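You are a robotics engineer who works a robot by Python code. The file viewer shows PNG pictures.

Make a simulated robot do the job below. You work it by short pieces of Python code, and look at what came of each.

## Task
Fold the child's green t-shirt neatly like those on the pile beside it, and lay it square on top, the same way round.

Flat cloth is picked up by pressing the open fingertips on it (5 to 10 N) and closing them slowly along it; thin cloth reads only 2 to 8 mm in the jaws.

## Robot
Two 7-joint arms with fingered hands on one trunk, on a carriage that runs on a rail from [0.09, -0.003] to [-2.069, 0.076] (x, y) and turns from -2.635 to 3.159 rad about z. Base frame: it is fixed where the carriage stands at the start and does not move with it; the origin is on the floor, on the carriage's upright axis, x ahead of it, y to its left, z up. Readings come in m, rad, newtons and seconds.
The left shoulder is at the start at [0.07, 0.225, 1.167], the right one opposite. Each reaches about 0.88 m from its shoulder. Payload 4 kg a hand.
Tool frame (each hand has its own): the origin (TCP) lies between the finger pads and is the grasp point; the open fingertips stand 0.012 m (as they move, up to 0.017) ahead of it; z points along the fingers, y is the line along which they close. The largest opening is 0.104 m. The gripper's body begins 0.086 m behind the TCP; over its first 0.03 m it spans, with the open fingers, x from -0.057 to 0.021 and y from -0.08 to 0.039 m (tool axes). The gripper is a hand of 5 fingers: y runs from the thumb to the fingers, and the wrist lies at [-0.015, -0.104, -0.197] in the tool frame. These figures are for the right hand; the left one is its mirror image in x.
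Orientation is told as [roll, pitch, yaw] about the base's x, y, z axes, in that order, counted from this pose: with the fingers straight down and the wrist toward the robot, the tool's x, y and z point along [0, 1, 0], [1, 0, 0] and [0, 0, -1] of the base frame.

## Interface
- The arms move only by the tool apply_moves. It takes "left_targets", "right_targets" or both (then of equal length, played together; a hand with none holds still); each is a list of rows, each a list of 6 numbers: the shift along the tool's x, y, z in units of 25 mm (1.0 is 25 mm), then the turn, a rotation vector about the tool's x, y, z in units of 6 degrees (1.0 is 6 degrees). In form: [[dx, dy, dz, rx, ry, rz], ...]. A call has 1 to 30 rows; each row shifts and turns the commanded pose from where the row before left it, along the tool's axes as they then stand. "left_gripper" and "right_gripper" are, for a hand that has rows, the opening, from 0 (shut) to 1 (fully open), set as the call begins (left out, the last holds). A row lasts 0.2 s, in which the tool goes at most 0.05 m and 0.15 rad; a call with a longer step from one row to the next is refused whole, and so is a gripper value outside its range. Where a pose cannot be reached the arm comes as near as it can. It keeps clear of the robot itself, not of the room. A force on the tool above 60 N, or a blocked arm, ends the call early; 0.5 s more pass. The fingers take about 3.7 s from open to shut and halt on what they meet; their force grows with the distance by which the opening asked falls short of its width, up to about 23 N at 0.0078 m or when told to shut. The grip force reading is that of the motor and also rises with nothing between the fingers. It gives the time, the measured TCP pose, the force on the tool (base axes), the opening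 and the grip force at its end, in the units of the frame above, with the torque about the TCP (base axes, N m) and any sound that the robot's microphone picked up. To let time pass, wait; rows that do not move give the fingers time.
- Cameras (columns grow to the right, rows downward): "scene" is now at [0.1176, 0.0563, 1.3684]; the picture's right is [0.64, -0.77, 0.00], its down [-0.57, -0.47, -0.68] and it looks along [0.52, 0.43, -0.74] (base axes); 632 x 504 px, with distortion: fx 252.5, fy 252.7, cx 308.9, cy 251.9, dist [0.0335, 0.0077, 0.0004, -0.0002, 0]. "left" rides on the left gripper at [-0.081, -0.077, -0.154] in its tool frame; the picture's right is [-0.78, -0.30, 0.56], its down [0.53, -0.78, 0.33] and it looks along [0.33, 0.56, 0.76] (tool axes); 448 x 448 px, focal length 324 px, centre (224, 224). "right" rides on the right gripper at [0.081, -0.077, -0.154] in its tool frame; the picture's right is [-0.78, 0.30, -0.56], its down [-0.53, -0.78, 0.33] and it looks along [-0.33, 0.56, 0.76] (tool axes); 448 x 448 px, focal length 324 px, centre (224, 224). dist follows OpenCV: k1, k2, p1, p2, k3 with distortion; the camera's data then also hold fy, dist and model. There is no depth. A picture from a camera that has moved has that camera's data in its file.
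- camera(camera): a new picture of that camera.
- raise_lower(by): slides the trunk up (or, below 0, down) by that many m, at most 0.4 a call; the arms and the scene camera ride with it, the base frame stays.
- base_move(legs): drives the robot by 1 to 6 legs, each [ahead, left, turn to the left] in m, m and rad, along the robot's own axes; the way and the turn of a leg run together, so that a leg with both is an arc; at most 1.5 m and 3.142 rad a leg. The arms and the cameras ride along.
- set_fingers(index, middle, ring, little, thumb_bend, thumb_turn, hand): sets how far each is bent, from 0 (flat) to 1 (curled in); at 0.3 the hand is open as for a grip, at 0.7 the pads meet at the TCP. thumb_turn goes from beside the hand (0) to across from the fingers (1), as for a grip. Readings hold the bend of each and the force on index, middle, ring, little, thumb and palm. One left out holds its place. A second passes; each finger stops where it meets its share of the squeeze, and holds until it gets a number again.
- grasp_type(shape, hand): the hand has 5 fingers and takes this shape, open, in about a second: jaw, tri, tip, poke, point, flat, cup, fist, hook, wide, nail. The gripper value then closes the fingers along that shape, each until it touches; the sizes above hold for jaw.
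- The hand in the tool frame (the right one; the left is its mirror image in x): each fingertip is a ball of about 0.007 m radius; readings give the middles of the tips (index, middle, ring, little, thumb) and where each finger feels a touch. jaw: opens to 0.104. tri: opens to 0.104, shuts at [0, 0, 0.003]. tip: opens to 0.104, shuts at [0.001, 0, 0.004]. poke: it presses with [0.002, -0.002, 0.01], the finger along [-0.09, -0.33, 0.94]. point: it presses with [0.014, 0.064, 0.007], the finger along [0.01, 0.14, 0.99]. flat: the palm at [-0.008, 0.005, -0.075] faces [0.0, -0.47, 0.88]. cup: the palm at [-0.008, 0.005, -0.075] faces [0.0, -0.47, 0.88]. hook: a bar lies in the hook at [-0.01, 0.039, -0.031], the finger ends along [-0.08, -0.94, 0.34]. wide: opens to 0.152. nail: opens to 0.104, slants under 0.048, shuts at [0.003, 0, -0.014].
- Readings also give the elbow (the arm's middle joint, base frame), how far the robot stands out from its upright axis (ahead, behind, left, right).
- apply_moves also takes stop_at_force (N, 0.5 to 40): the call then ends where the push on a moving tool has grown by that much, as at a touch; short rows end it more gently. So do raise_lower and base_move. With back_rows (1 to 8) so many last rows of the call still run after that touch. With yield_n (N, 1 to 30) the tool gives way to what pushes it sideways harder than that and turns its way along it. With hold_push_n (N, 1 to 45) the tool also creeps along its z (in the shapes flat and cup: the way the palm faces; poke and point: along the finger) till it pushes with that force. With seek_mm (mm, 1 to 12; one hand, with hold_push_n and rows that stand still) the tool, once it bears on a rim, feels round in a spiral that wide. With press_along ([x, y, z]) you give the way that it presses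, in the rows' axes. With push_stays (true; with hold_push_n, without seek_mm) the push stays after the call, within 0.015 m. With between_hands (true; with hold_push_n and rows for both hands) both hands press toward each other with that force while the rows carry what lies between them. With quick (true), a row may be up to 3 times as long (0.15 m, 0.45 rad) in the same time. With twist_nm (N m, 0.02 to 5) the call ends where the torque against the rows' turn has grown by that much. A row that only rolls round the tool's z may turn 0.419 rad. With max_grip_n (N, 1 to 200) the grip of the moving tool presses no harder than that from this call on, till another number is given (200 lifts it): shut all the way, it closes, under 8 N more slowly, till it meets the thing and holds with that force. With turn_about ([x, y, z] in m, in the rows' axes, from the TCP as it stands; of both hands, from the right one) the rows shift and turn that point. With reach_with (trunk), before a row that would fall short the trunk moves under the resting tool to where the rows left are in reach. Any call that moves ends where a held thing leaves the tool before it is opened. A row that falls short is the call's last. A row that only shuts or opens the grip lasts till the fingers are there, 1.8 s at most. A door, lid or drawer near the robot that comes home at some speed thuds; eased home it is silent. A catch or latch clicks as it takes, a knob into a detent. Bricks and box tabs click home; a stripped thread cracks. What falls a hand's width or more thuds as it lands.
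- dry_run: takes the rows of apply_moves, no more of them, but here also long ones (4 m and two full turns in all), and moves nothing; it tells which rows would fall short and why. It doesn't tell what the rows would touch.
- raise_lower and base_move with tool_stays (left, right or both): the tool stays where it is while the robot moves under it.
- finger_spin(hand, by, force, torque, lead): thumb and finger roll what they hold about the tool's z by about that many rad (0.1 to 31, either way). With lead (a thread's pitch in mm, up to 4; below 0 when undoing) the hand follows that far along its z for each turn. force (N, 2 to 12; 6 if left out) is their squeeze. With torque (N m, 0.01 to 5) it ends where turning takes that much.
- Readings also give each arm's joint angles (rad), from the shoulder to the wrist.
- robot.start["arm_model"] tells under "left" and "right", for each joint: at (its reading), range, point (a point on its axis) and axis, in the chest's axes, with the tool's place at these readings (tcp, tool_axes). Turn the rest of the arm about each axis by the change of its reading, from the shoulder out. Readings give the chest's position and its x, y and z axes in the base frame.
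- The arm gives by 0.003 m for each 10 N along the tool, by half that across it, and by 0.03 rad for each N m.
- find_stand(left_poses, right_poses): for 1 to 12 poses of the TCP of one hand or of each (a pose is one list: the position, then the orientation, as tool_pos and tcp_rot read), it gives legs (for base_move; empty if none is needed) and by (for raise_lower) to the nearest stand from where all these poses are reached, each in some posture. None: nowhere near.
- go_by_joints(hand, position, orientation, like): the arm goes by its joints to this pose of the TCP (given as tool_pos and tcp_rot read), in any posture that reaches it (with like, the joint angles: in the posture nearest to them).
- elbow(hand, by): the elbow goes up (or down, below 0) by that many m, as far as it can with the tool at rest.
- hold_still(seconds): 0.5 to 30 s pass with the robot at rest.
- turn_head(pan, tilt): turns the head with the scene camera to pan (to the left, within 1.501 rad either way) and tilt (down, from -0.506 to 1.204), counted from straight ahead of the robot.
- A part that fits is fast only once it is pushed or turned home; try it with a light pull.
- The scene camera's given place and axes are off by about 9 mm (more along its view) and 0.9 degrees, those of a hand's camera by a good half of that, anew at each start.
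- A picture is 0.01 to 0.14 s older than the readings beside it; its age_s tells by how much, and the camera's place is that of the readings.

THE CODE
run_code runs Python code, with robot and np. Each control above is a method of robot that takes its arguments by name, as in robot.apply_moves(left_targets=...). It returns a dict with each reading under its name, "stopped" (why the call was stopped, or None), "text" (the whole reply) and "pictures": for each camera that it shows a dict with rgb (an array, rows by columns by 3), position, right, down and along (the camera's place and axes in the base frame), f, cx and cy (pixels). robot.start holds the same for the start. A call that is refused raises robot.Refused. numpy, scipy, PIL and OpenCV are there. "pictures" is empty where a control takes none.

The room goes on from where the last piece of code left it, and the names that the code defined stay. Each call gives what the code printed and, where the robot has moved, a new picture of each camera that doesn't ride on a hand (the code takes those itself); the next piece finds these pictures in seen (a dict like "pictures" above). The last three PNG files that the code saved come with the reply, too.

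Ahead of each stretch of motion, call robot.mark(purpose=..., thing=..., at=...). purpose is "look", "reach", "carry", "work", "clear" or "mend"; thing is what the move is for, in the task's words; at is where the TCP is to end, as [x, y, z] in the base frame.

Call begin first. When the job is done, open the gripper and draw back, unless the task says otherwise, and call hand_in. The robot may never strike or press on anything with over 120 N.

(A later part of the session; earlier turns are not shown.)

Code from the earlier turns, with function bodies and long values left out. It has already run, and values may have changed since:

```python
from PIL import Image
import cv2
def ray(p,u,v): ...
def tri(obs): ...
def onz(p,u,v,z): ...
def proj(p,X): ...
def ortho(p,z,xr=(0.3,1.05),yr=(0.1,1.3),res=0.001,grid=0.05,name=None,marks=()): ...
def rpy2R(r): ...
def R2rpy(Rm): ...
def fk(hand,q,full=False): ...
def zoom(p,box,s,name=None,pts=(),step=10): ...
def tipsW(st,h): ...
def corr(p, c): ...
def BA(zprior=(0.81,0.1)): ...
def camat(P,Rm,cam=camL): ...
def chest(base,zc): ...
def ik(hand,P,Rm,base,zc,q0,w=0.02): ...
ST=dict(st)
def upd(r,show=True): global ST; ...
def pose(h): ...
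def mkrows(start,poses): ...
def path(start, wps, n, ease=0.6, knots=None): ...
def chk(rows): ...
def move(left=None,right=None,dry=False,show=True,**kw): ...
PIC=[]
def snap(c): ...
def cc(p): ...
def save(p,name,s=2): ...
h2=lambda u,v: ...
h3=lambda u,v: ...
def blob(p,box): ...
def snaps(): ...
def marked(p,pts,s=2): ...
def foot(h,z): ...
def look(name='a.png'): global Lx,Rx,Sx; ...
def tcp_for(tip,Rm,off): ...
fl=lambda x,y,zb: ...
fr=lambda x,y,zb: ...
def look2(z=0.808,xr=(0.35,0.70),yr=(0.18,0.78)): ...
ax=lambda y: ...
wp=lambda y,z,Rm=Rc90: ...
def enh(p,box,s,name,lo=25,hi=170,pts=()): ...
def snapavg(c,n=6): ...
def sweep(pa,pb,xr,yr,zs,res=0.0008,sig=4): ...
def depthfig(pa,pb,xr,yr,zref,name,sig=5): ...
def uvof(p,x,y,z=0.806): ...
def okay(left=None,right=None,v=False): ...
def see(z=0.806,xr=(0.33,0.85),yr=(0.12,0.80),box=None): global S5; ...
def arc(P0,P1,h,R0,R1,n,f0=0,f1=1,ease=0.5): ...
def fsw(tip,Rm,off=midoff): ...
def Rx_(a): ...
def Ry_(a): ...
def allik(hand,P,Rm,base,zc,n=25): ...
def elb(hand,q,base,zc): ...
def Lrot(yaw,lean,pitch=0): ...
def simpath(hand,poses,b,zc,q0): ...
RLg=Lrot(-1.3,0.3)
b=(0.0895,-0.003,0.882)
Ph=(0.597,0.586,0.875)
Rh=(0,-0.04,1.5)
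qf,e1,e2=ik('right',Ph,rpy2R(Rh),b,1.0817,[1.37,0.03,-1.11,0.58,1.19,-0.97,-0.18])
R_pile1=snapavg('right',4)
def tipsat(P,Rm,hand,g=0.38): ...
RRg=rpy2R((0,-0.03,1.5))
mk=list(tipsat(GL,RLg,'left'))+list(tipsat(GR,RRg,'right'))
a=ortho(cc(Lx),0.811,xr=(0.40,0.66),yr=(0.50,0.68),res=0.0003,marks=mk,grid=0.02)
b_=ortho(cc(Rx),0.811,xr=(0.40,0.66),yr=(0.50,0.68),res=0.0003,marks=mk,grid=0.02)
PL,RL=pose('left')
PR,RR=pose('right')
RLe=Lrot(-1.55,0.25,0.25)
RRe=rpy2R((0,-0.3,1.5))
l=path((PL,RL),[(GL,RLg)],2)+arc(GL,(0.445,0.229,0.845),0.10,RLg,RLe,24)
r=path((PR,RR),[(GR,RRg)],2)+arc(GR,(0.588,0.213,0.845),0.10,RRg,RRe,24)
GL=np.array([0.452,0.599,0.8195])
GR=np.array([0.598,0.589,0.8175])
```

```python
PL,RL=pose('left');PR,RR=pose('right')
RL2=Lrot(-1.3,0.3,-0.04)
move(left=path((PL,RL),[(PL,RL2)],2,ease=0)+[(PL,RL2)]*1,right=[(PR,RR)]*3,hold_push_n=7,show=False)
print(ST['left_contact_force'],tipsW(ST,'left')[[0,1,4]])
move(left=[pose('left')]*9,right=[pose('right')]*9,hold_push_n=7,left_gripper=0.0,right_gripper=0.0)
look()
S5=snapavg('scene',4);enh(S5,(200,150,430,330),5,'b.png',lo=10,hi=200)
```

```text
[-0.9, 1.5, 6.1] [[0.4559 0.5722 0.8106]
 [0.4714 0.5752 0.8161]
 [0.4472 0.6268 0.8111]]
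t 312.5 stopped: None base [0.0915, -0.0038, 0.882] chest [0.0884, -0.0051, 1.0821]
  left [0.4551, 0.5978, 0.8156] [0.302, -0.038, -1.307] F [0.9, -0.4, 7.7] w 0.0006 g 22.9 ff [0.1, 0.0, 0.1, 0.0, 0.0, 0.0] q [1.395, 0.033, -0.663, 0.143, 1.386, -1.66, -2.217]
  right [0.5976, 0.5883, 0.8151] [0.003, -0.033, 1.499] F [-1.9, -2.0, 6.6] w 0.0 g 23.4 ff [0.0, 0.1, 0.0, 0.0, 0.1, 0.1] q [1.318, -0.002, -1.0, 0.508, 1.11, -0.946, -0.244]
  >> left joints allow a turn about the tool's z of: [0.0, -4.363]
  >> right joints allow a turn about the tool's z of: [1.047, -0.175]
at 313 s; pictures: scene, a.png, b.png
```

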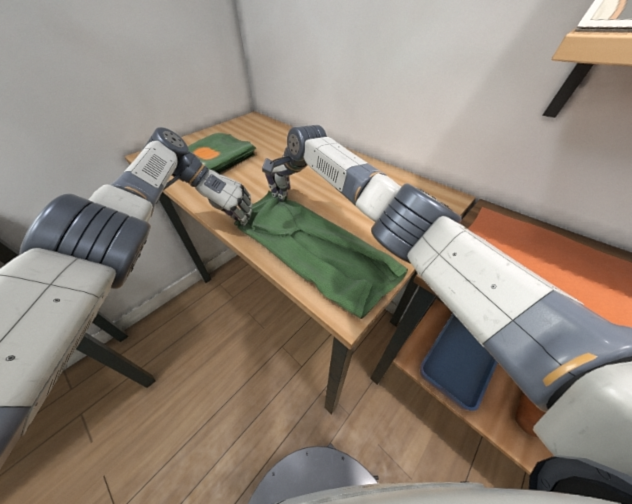

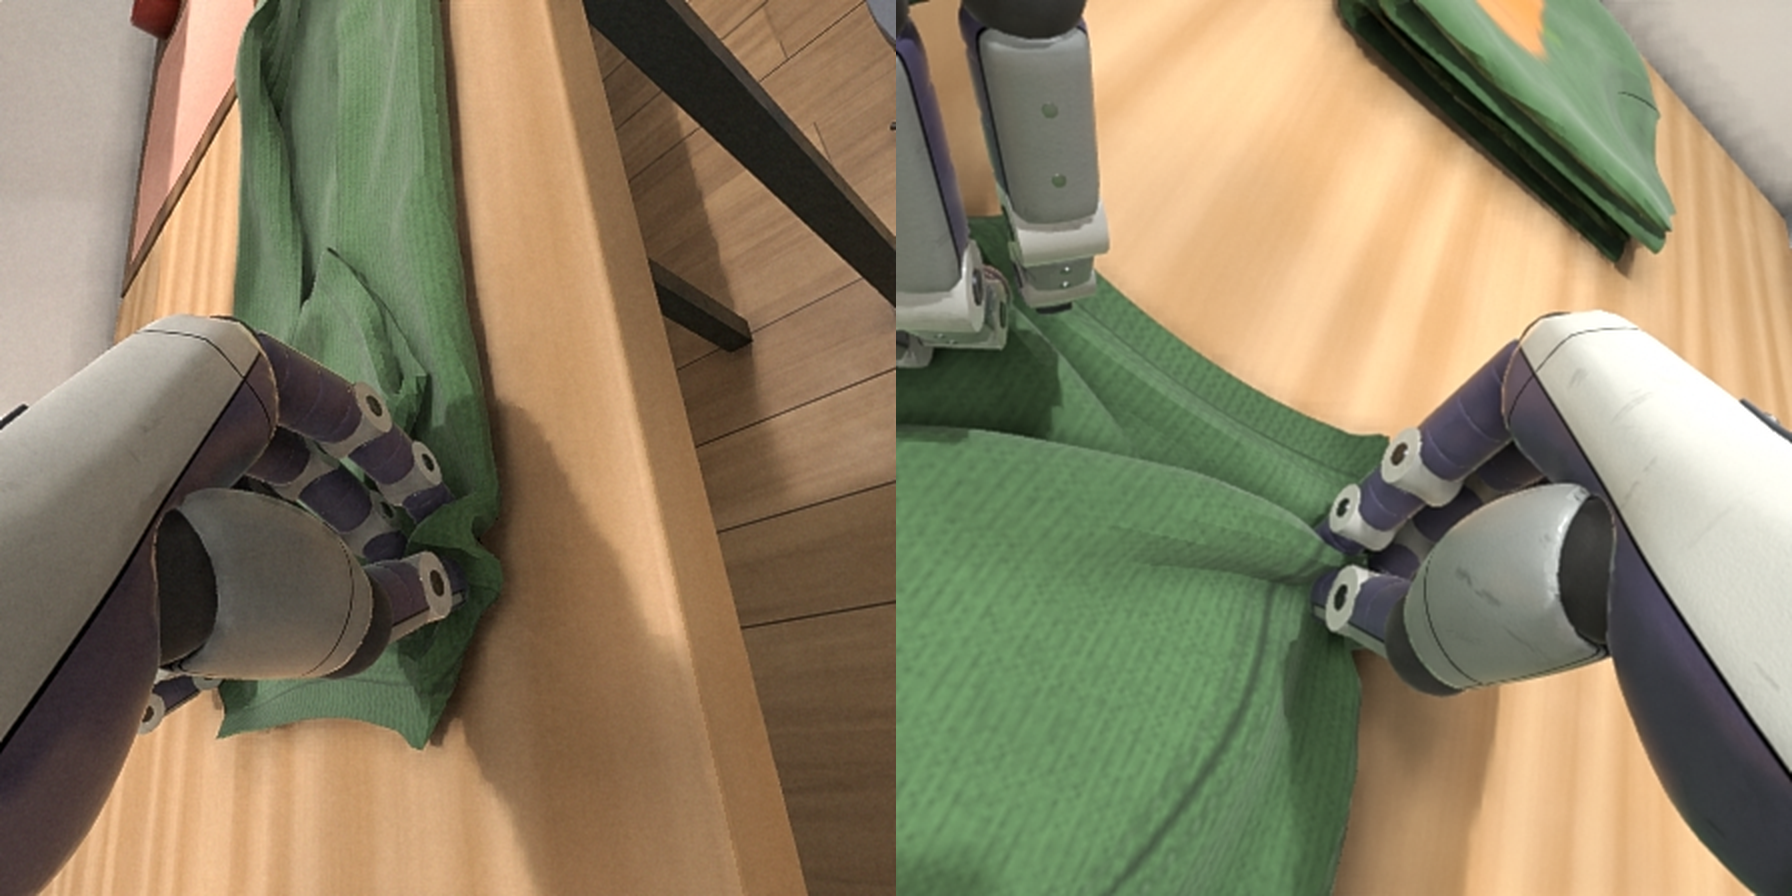

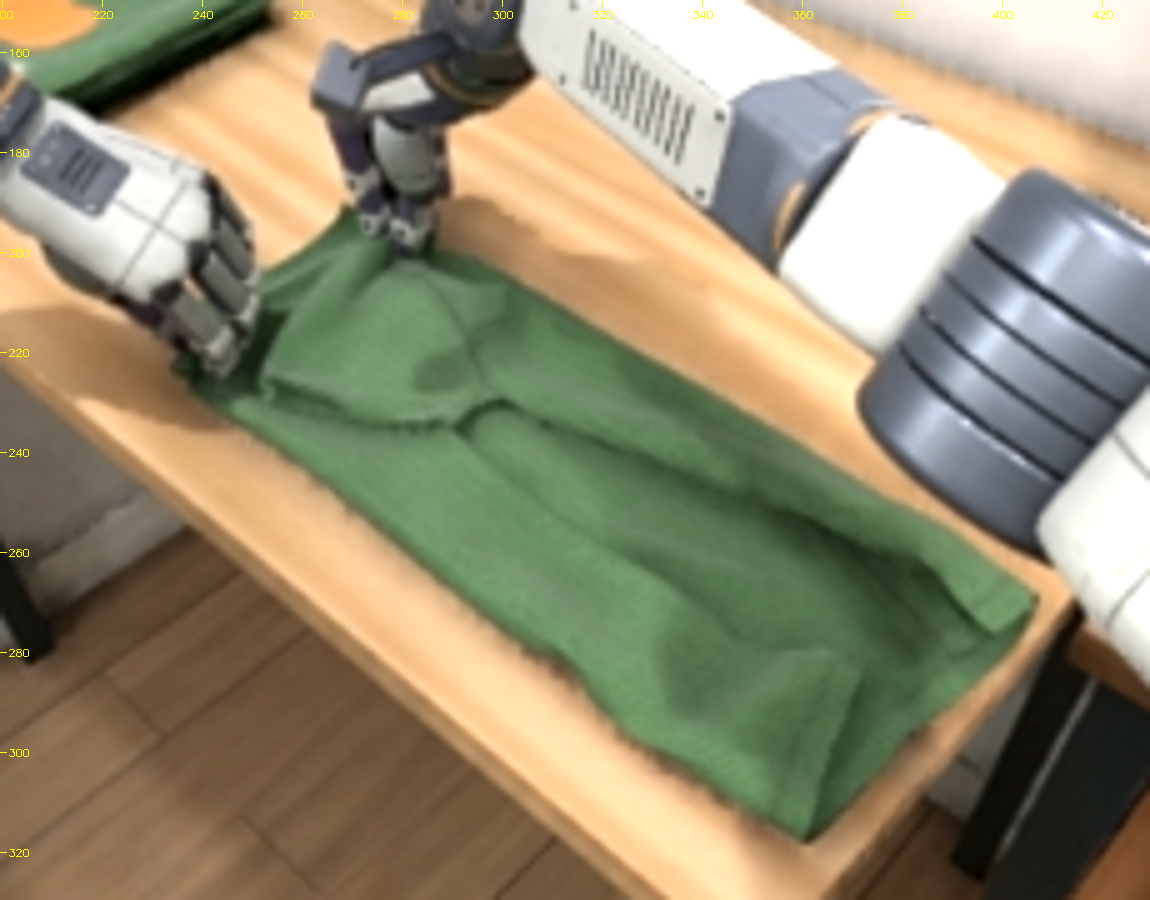

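```python
PL,RL=pose('left');PR,RR=pose('right')
ortho(cc(S5),0.806,xr=(0.35,0.75),yr=(0.12,0.72),res=0.0006,name='c.png')
robot.mark(purpose='work',thing='green t-shirt, half fold',at=[0.445,0.244,0.845])
LA=(PL,(0.443,0.244,0.848),0.105,RL,RLe);RA=(PR,(0.587,0.231,0.848),0.105,RR,RRe)
l=arc(*LA,9,0,0.33);r=arc(*RA,9,0,0.33)
if okay(l,r):
    move(left=l,right=r)
    look()
    S5=snapavg('scene',4);enh(S5,(200,150,430,330),5,'b.png',lo=10,hi=200)
```

```text
t 314.8 stopped: None base [0.0915, -0.0039, 0.882] chest [0.0896, -0.0033, 1.0822]
  left [0.452, 0.5052, 0.9089] [0.29, 0.052, -1.365] F [0.6, 0.4, -0.2] w 0.0001 g 23.8 ff [0.0, 0.0, 0.0, 0.0, 0.0, 0.0] q [1.241, 0.241, -0.773, 1.093, 1.534, -1.742, -1.585]
  right [0.5953, 0.4938, 0.9098] [0.0, -0.126, 1.497] F [-0.7, -0.3, 0.1] w 0.0 g 23.5 ff [0.1, 0.0, 0.0, 0.1, 0.0, 0.1] q [1.232, 0.419, -0.953, 1.333, 1.044, -1.164, 0.119]
  >> left joints allow a turn about the tool's z of: [1.571, -2.967]
  >> right joints allow a turn about the tool's z of: [2.269, -1.222]
at 316 s; pictures: scene, c.png, a.png, b.png
```

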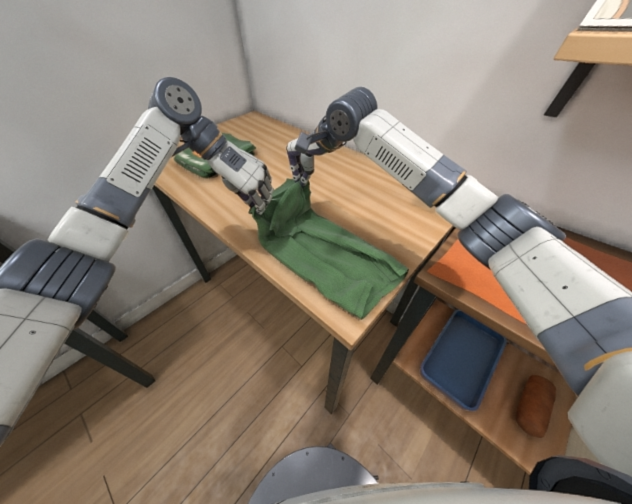

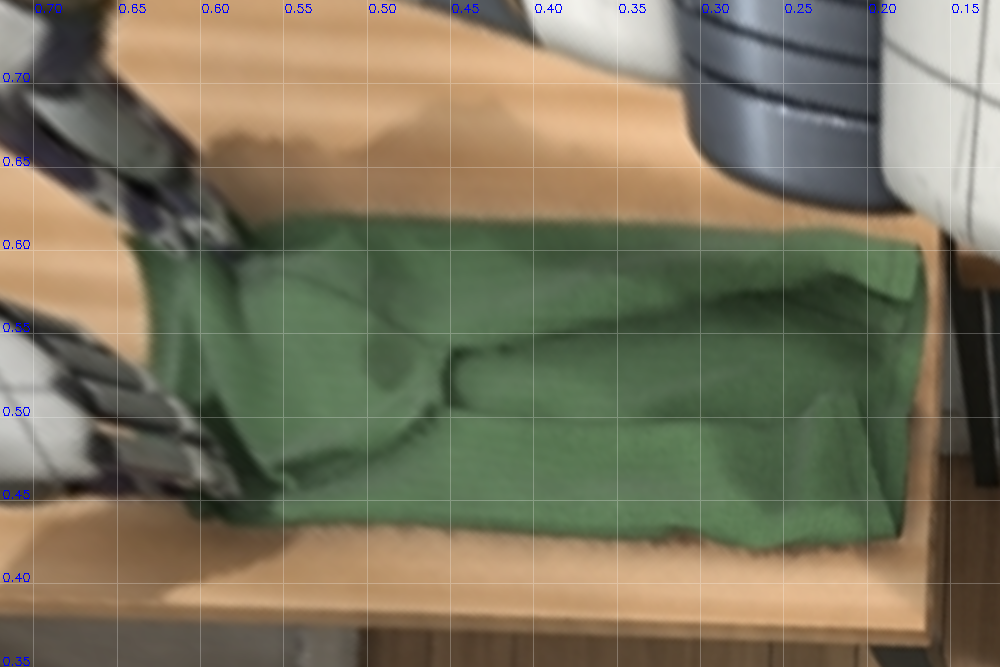

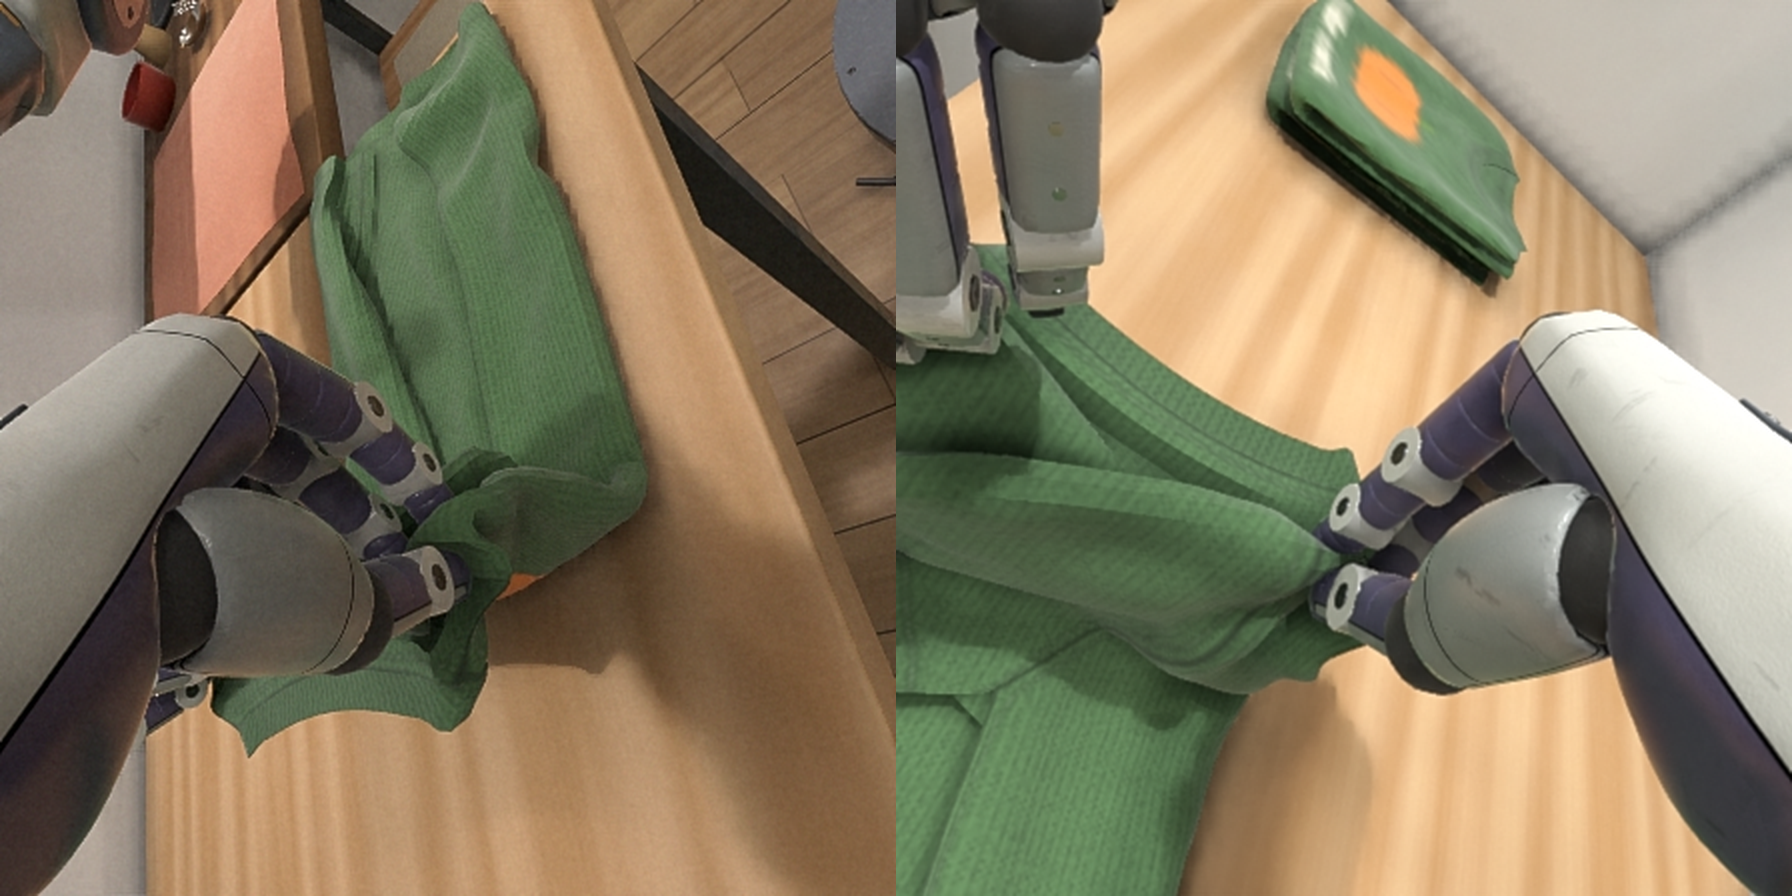

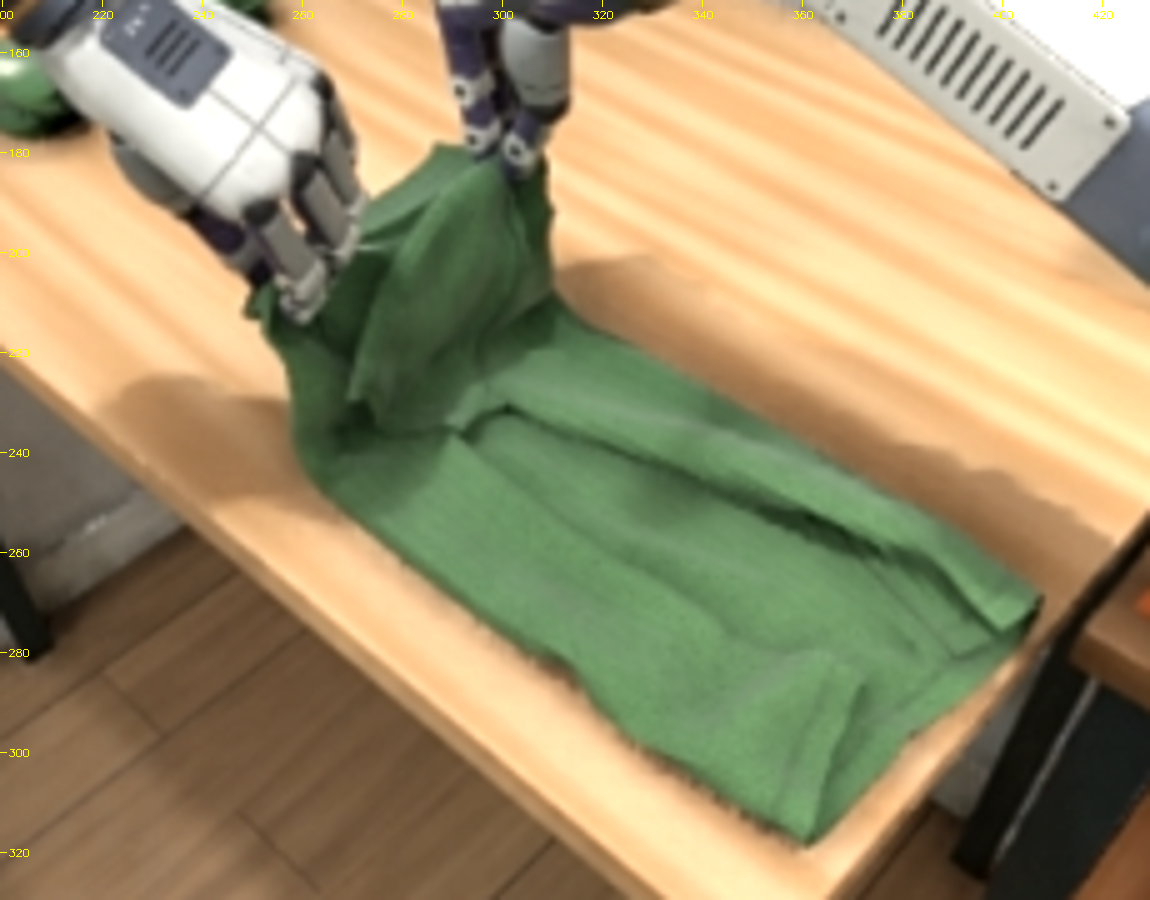

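```python
LA=(LA[0],(0.443,0.242,0.848),0.105,LA[3],LA[4]);RA=(RA[0],(0.587,0.229,0.848),0.105,RA[3],RA[4])
l=arc(*LA,11,0.33,0.72,ease=0.4);r=arc(*RA,11,0.33,0.72,ease=0.4)
if okay(l,r):
    move(left=l,right=r)
    look()
    S5=snapavg('scene',4);enh(S5,(230,160,440,330),5,'b.png',lo=10,hi=200)
```

```text
t 319.4 stopped: None base [0.0915, -0.0039, 0.882] chest [0.0896, -0.0031, 1.0809]
  left [0.4447, 0.3152, 0.9217] [0.271, 0.164, -1.438] F [0.7, 0.2, -0.4] w 0.0001 g 22.8 ff [0.1, 0.0, 0.0, 0.1, 0.0, 0.0] q [1.25, 0.199, -1.014, 1.651, 1.553, -1.604, -1.065]
  right [0.5895, 0.303, 0.9223] [0.004, -0.213, 1.499] F [-1.0, -0.4, -0.2] w 0.0 g 22.9 ff [0.1, 0.0, 0.0, 0.1, 0.1, 0.0] q [0.97, 1.002, -0.785, 2.033, 1.183, -1.1, 0.267]
  >> left joints allow a turn about the tool's z of: [2.269, -2.269]
  >> right joints allow a turn about the tool's z of: [2.443, -3.316]
at 321 s; pictures: scene, a.png, b.png
```

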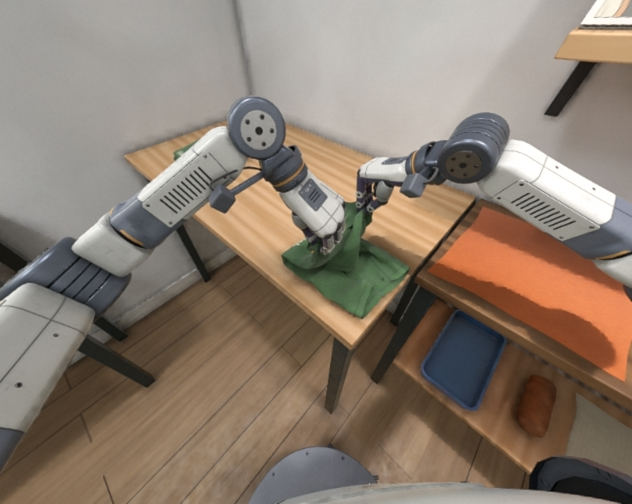

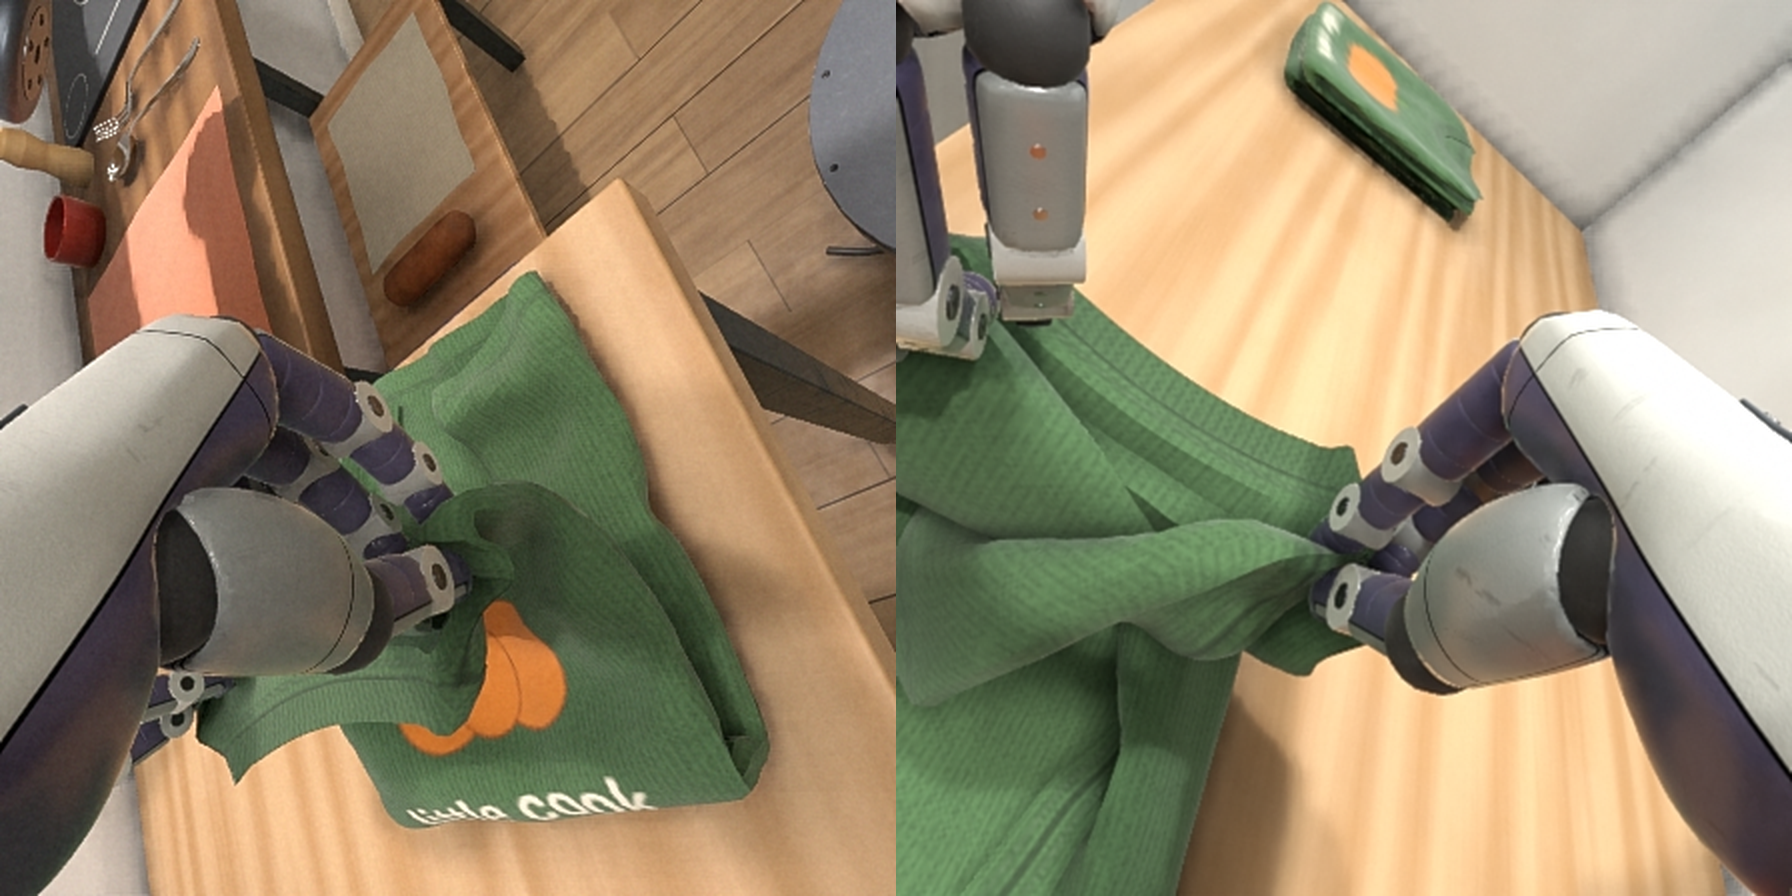

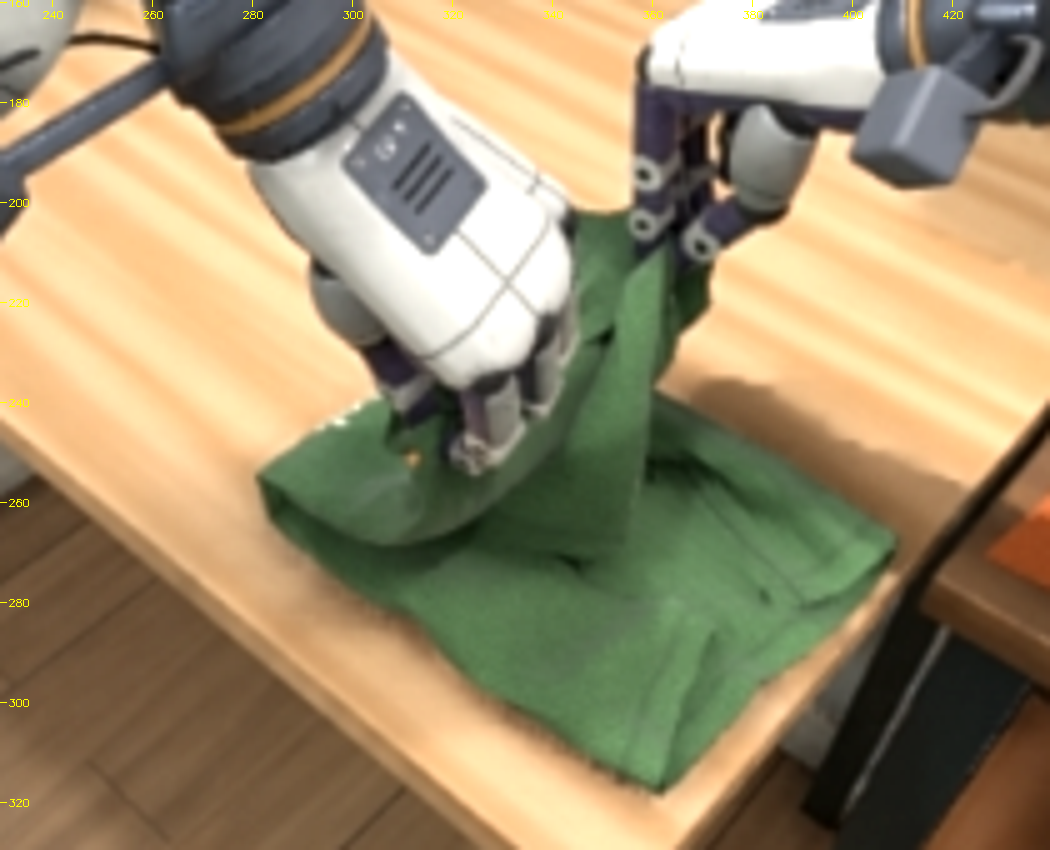

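```python
PL,RL=pose('left');PR,RR=pose('right')
l=path((PL,RL),[((0.444,0.275,0.903),Lrot(-1.48,0.26,0.2)),((0.443,0.250,0.868),RLe)],8,ease=0.4)
r=path((PR,RR),[((0.590,0.262,0.903),rpy2R((0,-0.25,1.5))),((0.589,0.237,0.868),RRe)],8,ease=0.4)
if okay(l,r):
    move(left=l,right=r)
    look()
    S5=snapavg('scene',4);enh(S5,(250,170,440,330),5,'b.png',lo=10,hi=200)
    a=ortho(cc(Lx),0.82,xr=(0.38,0.68),yr=(0.12,0.48),res=0.0005,grid=0.02);b_=ortho(cc(S5),0.82,xr=(0.38,0.68),yr=(0.12,0.48),res=0.0005,grid=0.02)
    Image.fromarray(np.hstack([a,b_])).save('c.png')
```

```text
t 322.7 stopped: None base [0.0915, -0.0039, 0.882] chest [0.0896, -0.0033, 1.081]
  left [0.4439, 0.2501, 0.8679] [0.26, 0.244, -1.485] F [0.9, 0.1, 0.1] w 0.0 g 22.5 ff [0.0, 0.1, 0.0, 0.1, 0.1, 0.0] q [1.189, 0.115, -1.154, 1.745, 1.408, -1.548, -0.965]
  right [0.5895, 0.2376, 0.8675] [0.0, -0.304, 1.504] F [-1.0, -0.6, 0.2] w 0.0 g 22.6 ff [0.0, 0.1, 0.0, 0.0, 0.0, 0.0] q [0.656, 1.3, -0.747, 2.19, 1.15, -0.703, 0.253]
  >> left joints allow a turn about the tool's z of: [2.443, -2.269]
  >> right joints allow a turn about the tool's z of: [2.443, -3.491]
at 326 s; pictures: scene, a.png, b.png, c.png
```

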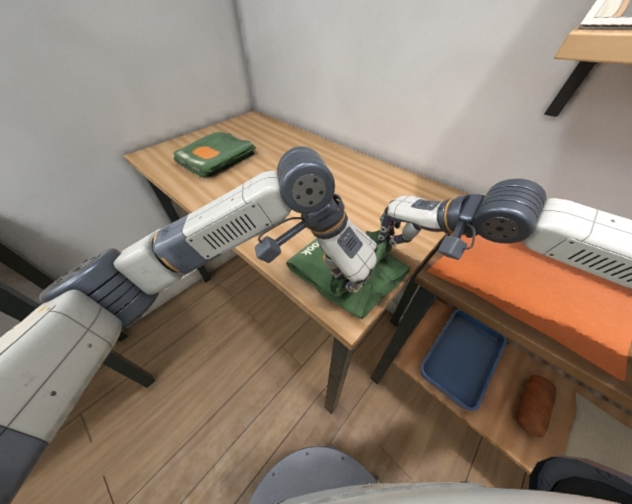

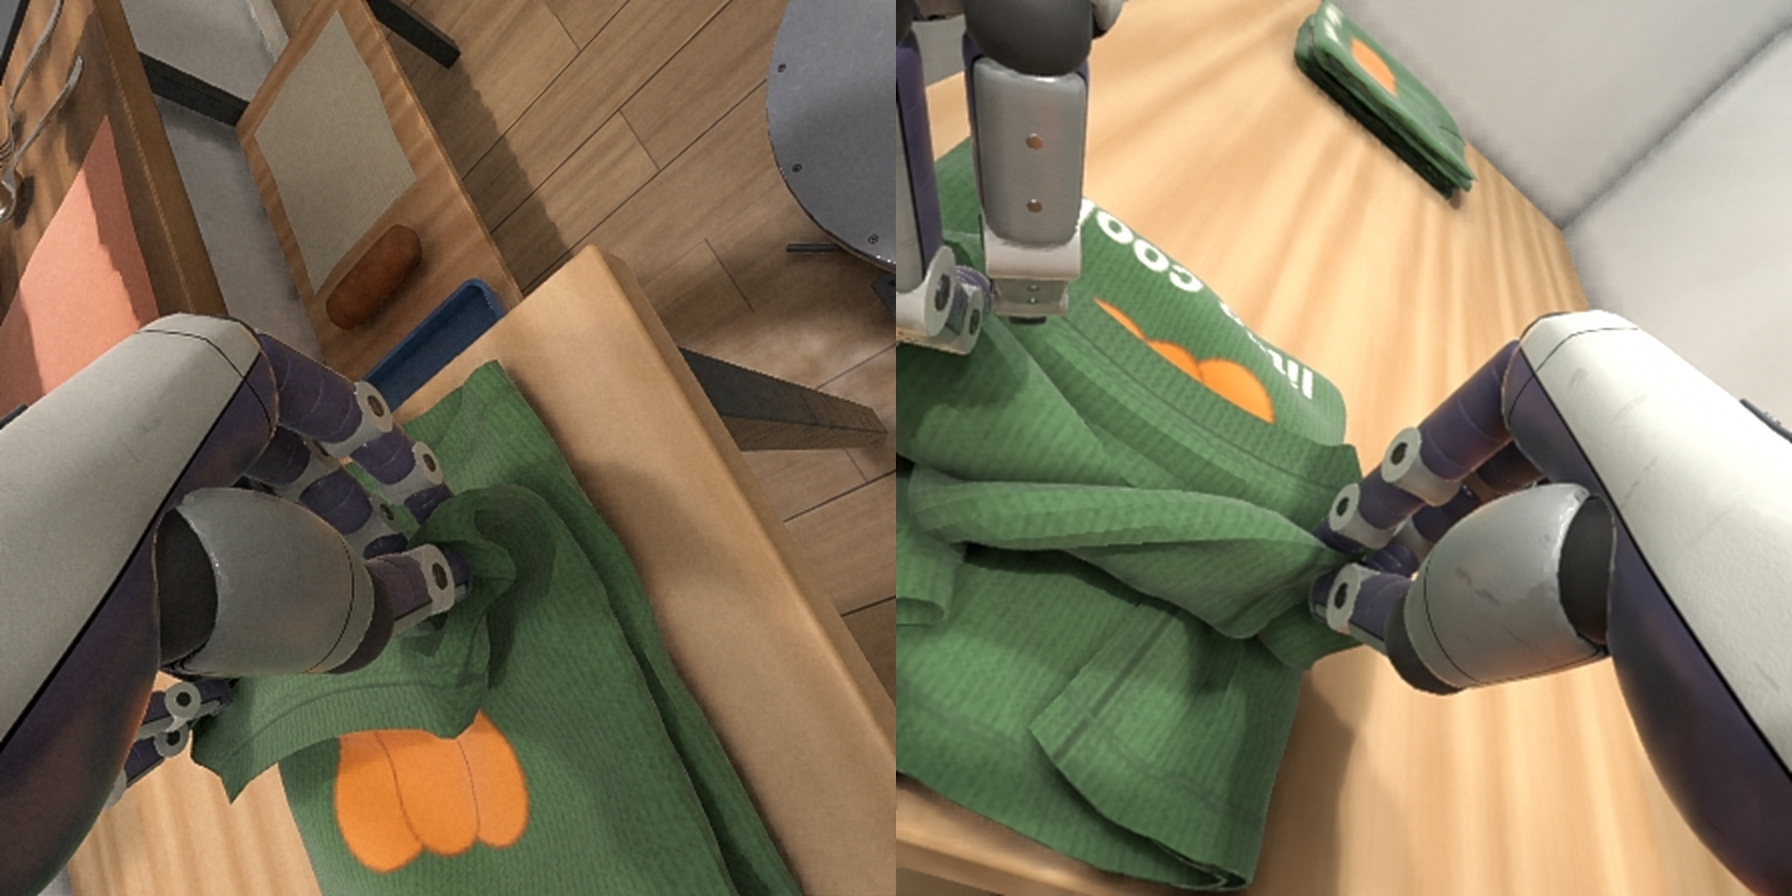

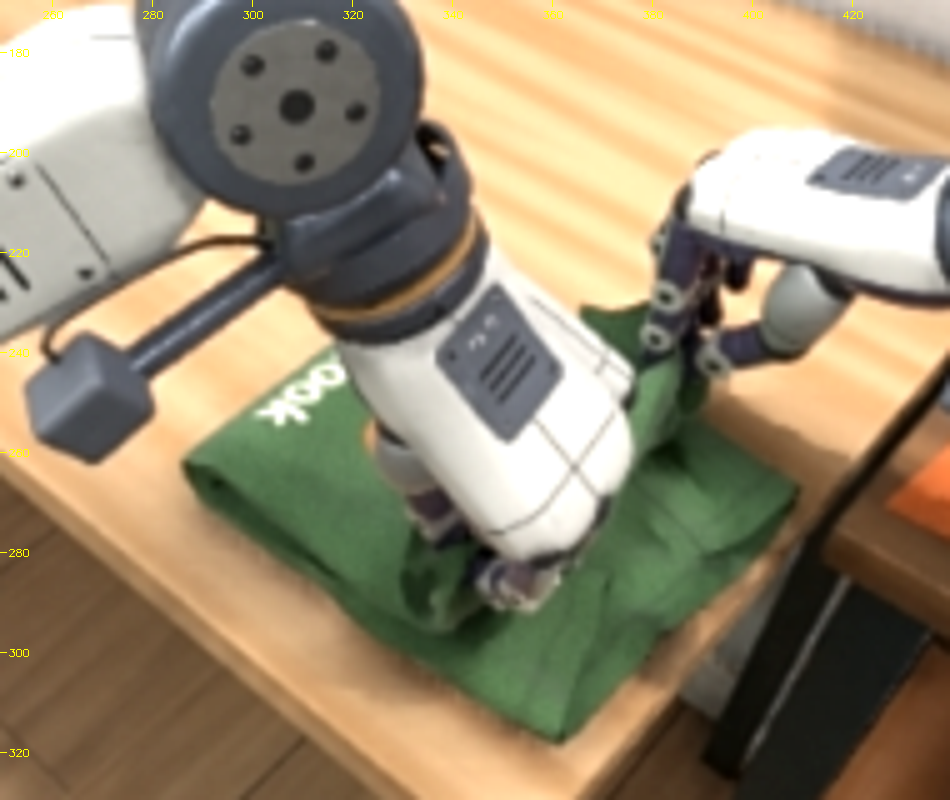

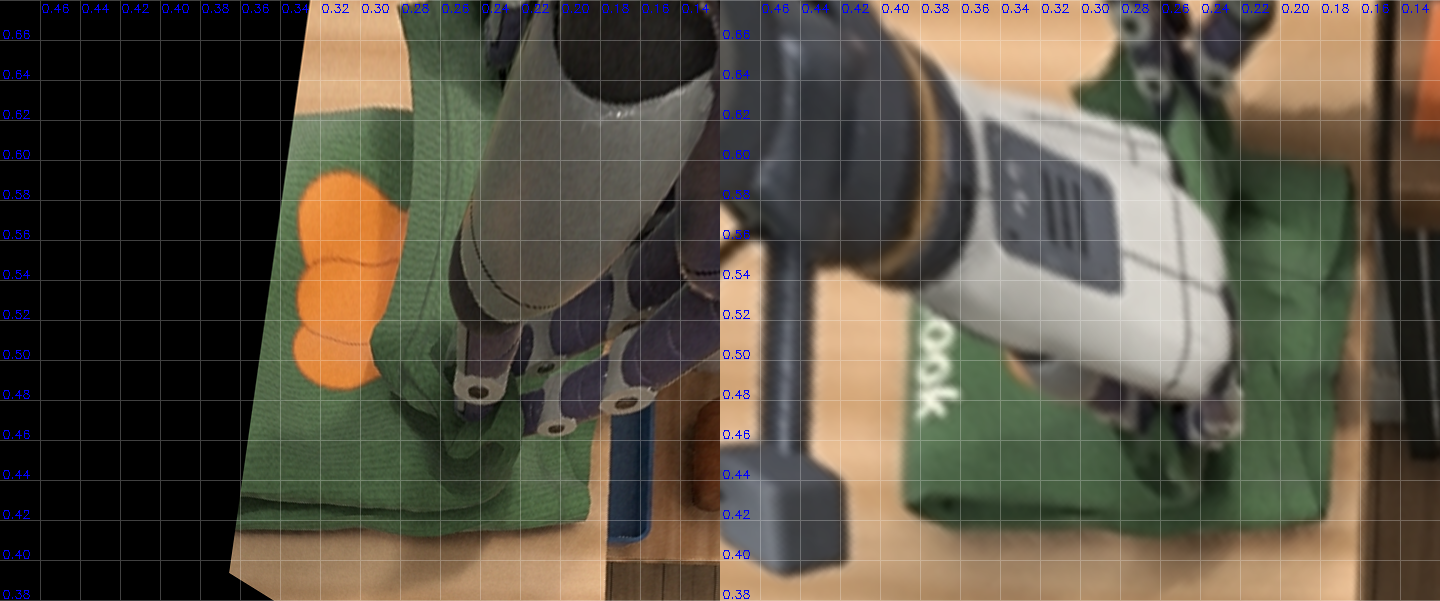

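```python
a=ortho(cc(R_pile1),0.832,xr=(0.46,0.80),yr=(0.80,1.10),res=0.0005,grid=0.02)
print(len(PIC))
# best earlier views of the pile
c=[]
for i,p in enumerate(PIC):
    try:
        q=cc(p);uv=proj(q,np.array([[0.51,0.85,0.83],[0.75,0.87,0.83],[0.75,1.06,0.83],[0.5,1.05,0.83]]));H,W=p['rgb'].shape[:2]
        d=np.array([0.63,0.95,0.83])-q['position']
        if (uv>0).all() and (uv[:,0]<W).all() and (uv[:,1]<H).all() and d@q['along']>0: c.append((round(abs(cv2.contourArea(uv.astype(np.float32)))),i,p['cam'],q['position'].round(2)))
    except Exception as e: pass
c.sort(key=lambda x:-x[0]);print(c[:8])
b_=ortho(cc(PIC[c[0][1]]),0.832,xr=(0.46,0.80),yr=(0.80,1.10),res=0.0005,grid=0.02)
Image.fromarray(np.hstack([a,b_])).save('a.png')
ortho(cc(Rx),0.826,xr=(0.38,0.68),yr=(0.12,0.48),res=0.0005,grid=0.02,name='b.png')
```

```text
197
[(13594, 3, 'left', array([0.46, 0.59, 1.15])), (7121, 1, 'left', array([0.35, 0.44, 1.21])), (5408, 54, 'left', array([0.47, 0.31, 1.09])), (1936, 55, 'right', array([ 0.37, -0.09,  1.2 ])), (1936, 69, 'right', array([ 0.37, -0.09,  1.2 ])), (1935, 49, 'right', array([ 0.37, -0.09,  1.2 ])), (1935, 52, 'right', array([ 0.37, -0.09,  1.2 ])), (1935, 62, 'right', array([ 0.37, -0.09,  1.2 ]))]
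at 326 s; pictures: a.png, b.png
```

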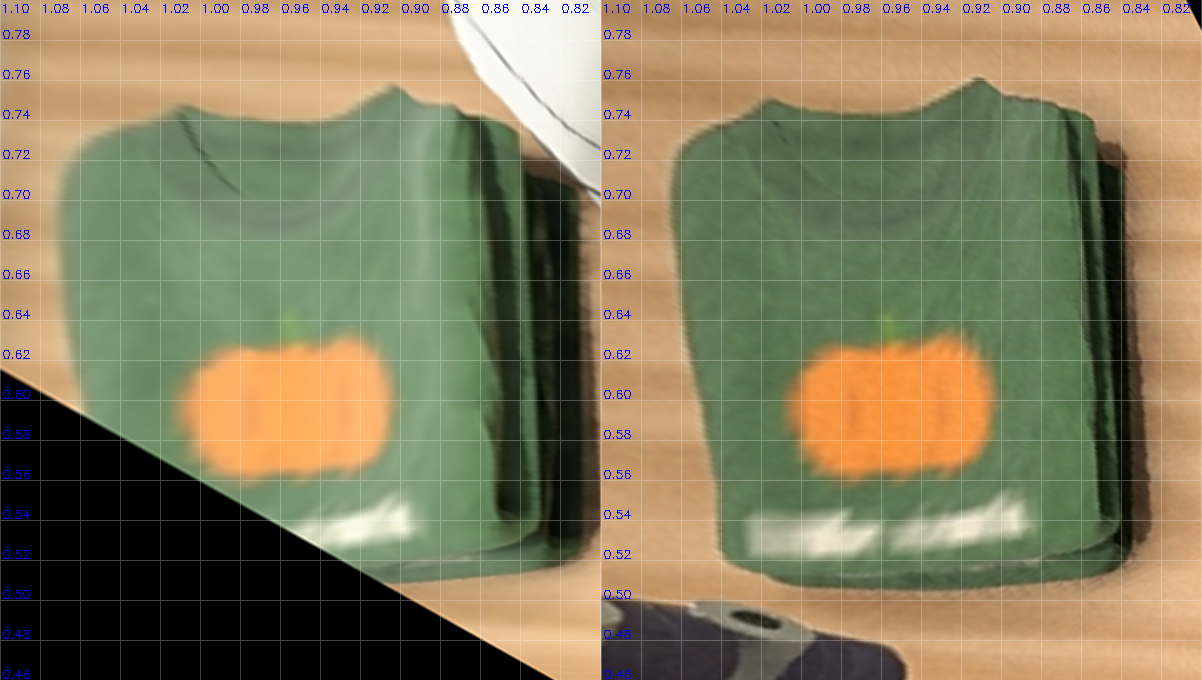

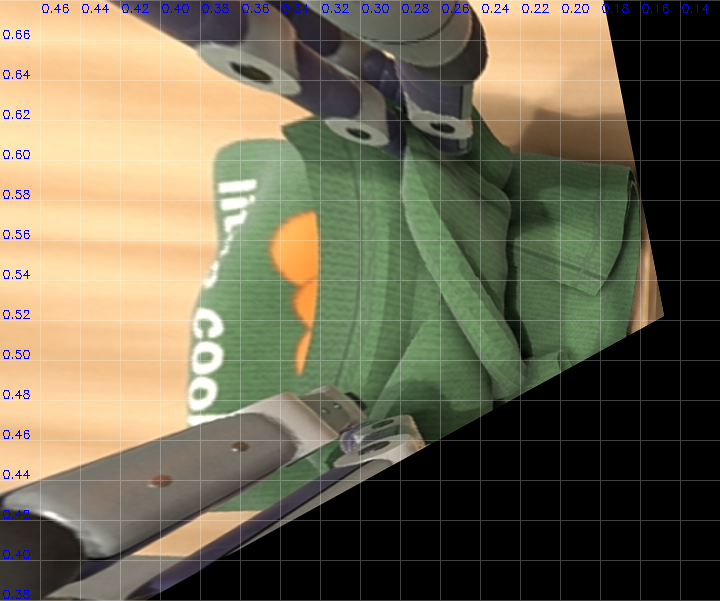

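```python
PL,RL=pose('left');PR,RR=pose('right')
robot.mark(purpose='work',thing='green t-shirt, half fold',at=[0.44,0.248,0.842])
RL2=Lrot(-1.55,0.2,0.35);RR2=rpy2R((0,-0.35,1.5))
l=path((PL,RL),[((0.440,0.248,0.843),RL2)],4);r=path((PR,RR),[((0.588,0.236,0.843),RR2)],4)
Ra=Lrot(-1.45,0.05,-0.45);A=np.array([0.505,0.362,0.835])
l2=[l[-1]]*3+path(l[-1],[((0.44,0.25,0.885),Lrot(-1.55,0.2,0.25)),((0.475,0.345,0.895),Lrot(-1.5,0.1,-0.25)),(A+[0,0,0.03],Ra)],11,ease=0.4)
print(chk(mkrows(l[-1],l2)))
if okay(l+l2+path(l2[-1],[(A-[0,0,0.015],Ra)],3),r+[r[-1]]*(len(l2)+3)):
    move(left=l,right=r)
    move(left=l2,left_gripper=0.3)
    look()
    S5=snapavg('scene',4);enh(S5,(250,170,440,330),5,'b.png',lo=10,hi=200)
```

```text
(np.float64(0.0247), np.float64(0.094))
t 327.6 stopped: None base [0.0915, -0.0039, 0.882] chest [0.0894, -0.0033, 1.081]
  left [0.44, 0.2482, 0.8427] [0.213, 0.346, -1.478] F [1.2, -0.1, 0.8] w 0.0 g 22.7 ff [0.1, 0.0, 0.1, 0.1, 0.0, 0.1] q [1.194, 0.084, -1.236, 1.737, 1.337, -1.574, -0.913]
  right [0.5883, 0.2361, 0.8437] [0.0, -0.353, 1.504] F [-1.4, -0.9, 0.7] w 0.0 g 22.4 ff [0.1, 0.0, 0.0, 0.0, 0.0, 0.0] q [0.564, 1.319, -0.763, 2.187, 1.054, -0.565, 0.283]
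  >> left joints allow a turn about the tool's z of: [1.92, -2.269]
  >> right joints allow a turn about the tool's z of: [1.571, -3.491]
t 331.1 stopped: None base [0.0915, -0.0039, 0.882] chest [0.0894, -0.0032, 1.0824]
  left [0.5046, 0.3621, 0.8654] [0.056, -0.45, -1.473] F [0.0, 0.2, -0.1] w 0.0319 g 0.0 ff [0.0, 0.1, 0.0, 0.1, 0.0, 0.0] q [1.251, -0.044, -0.969, 0.637, 1.991, -1.761, -1.641]
  right [0.5885, 0.2363, 0.8439] [-0.002, -0.353, 1.504] F [-0.5, -1.1, 0.3] w 0.0 g 23.1 ff [0.0, 0.0, 0.0, 0.0, 0.0, 0.0] q [0.562, 1.318, -0.764, 2.185, 1.051, -0.564, 0.283]
  >> left joints allow a turn about the tool's z of: [0.175, -4.189]
at 331 s; pictures: scene, a.png, b.png
```

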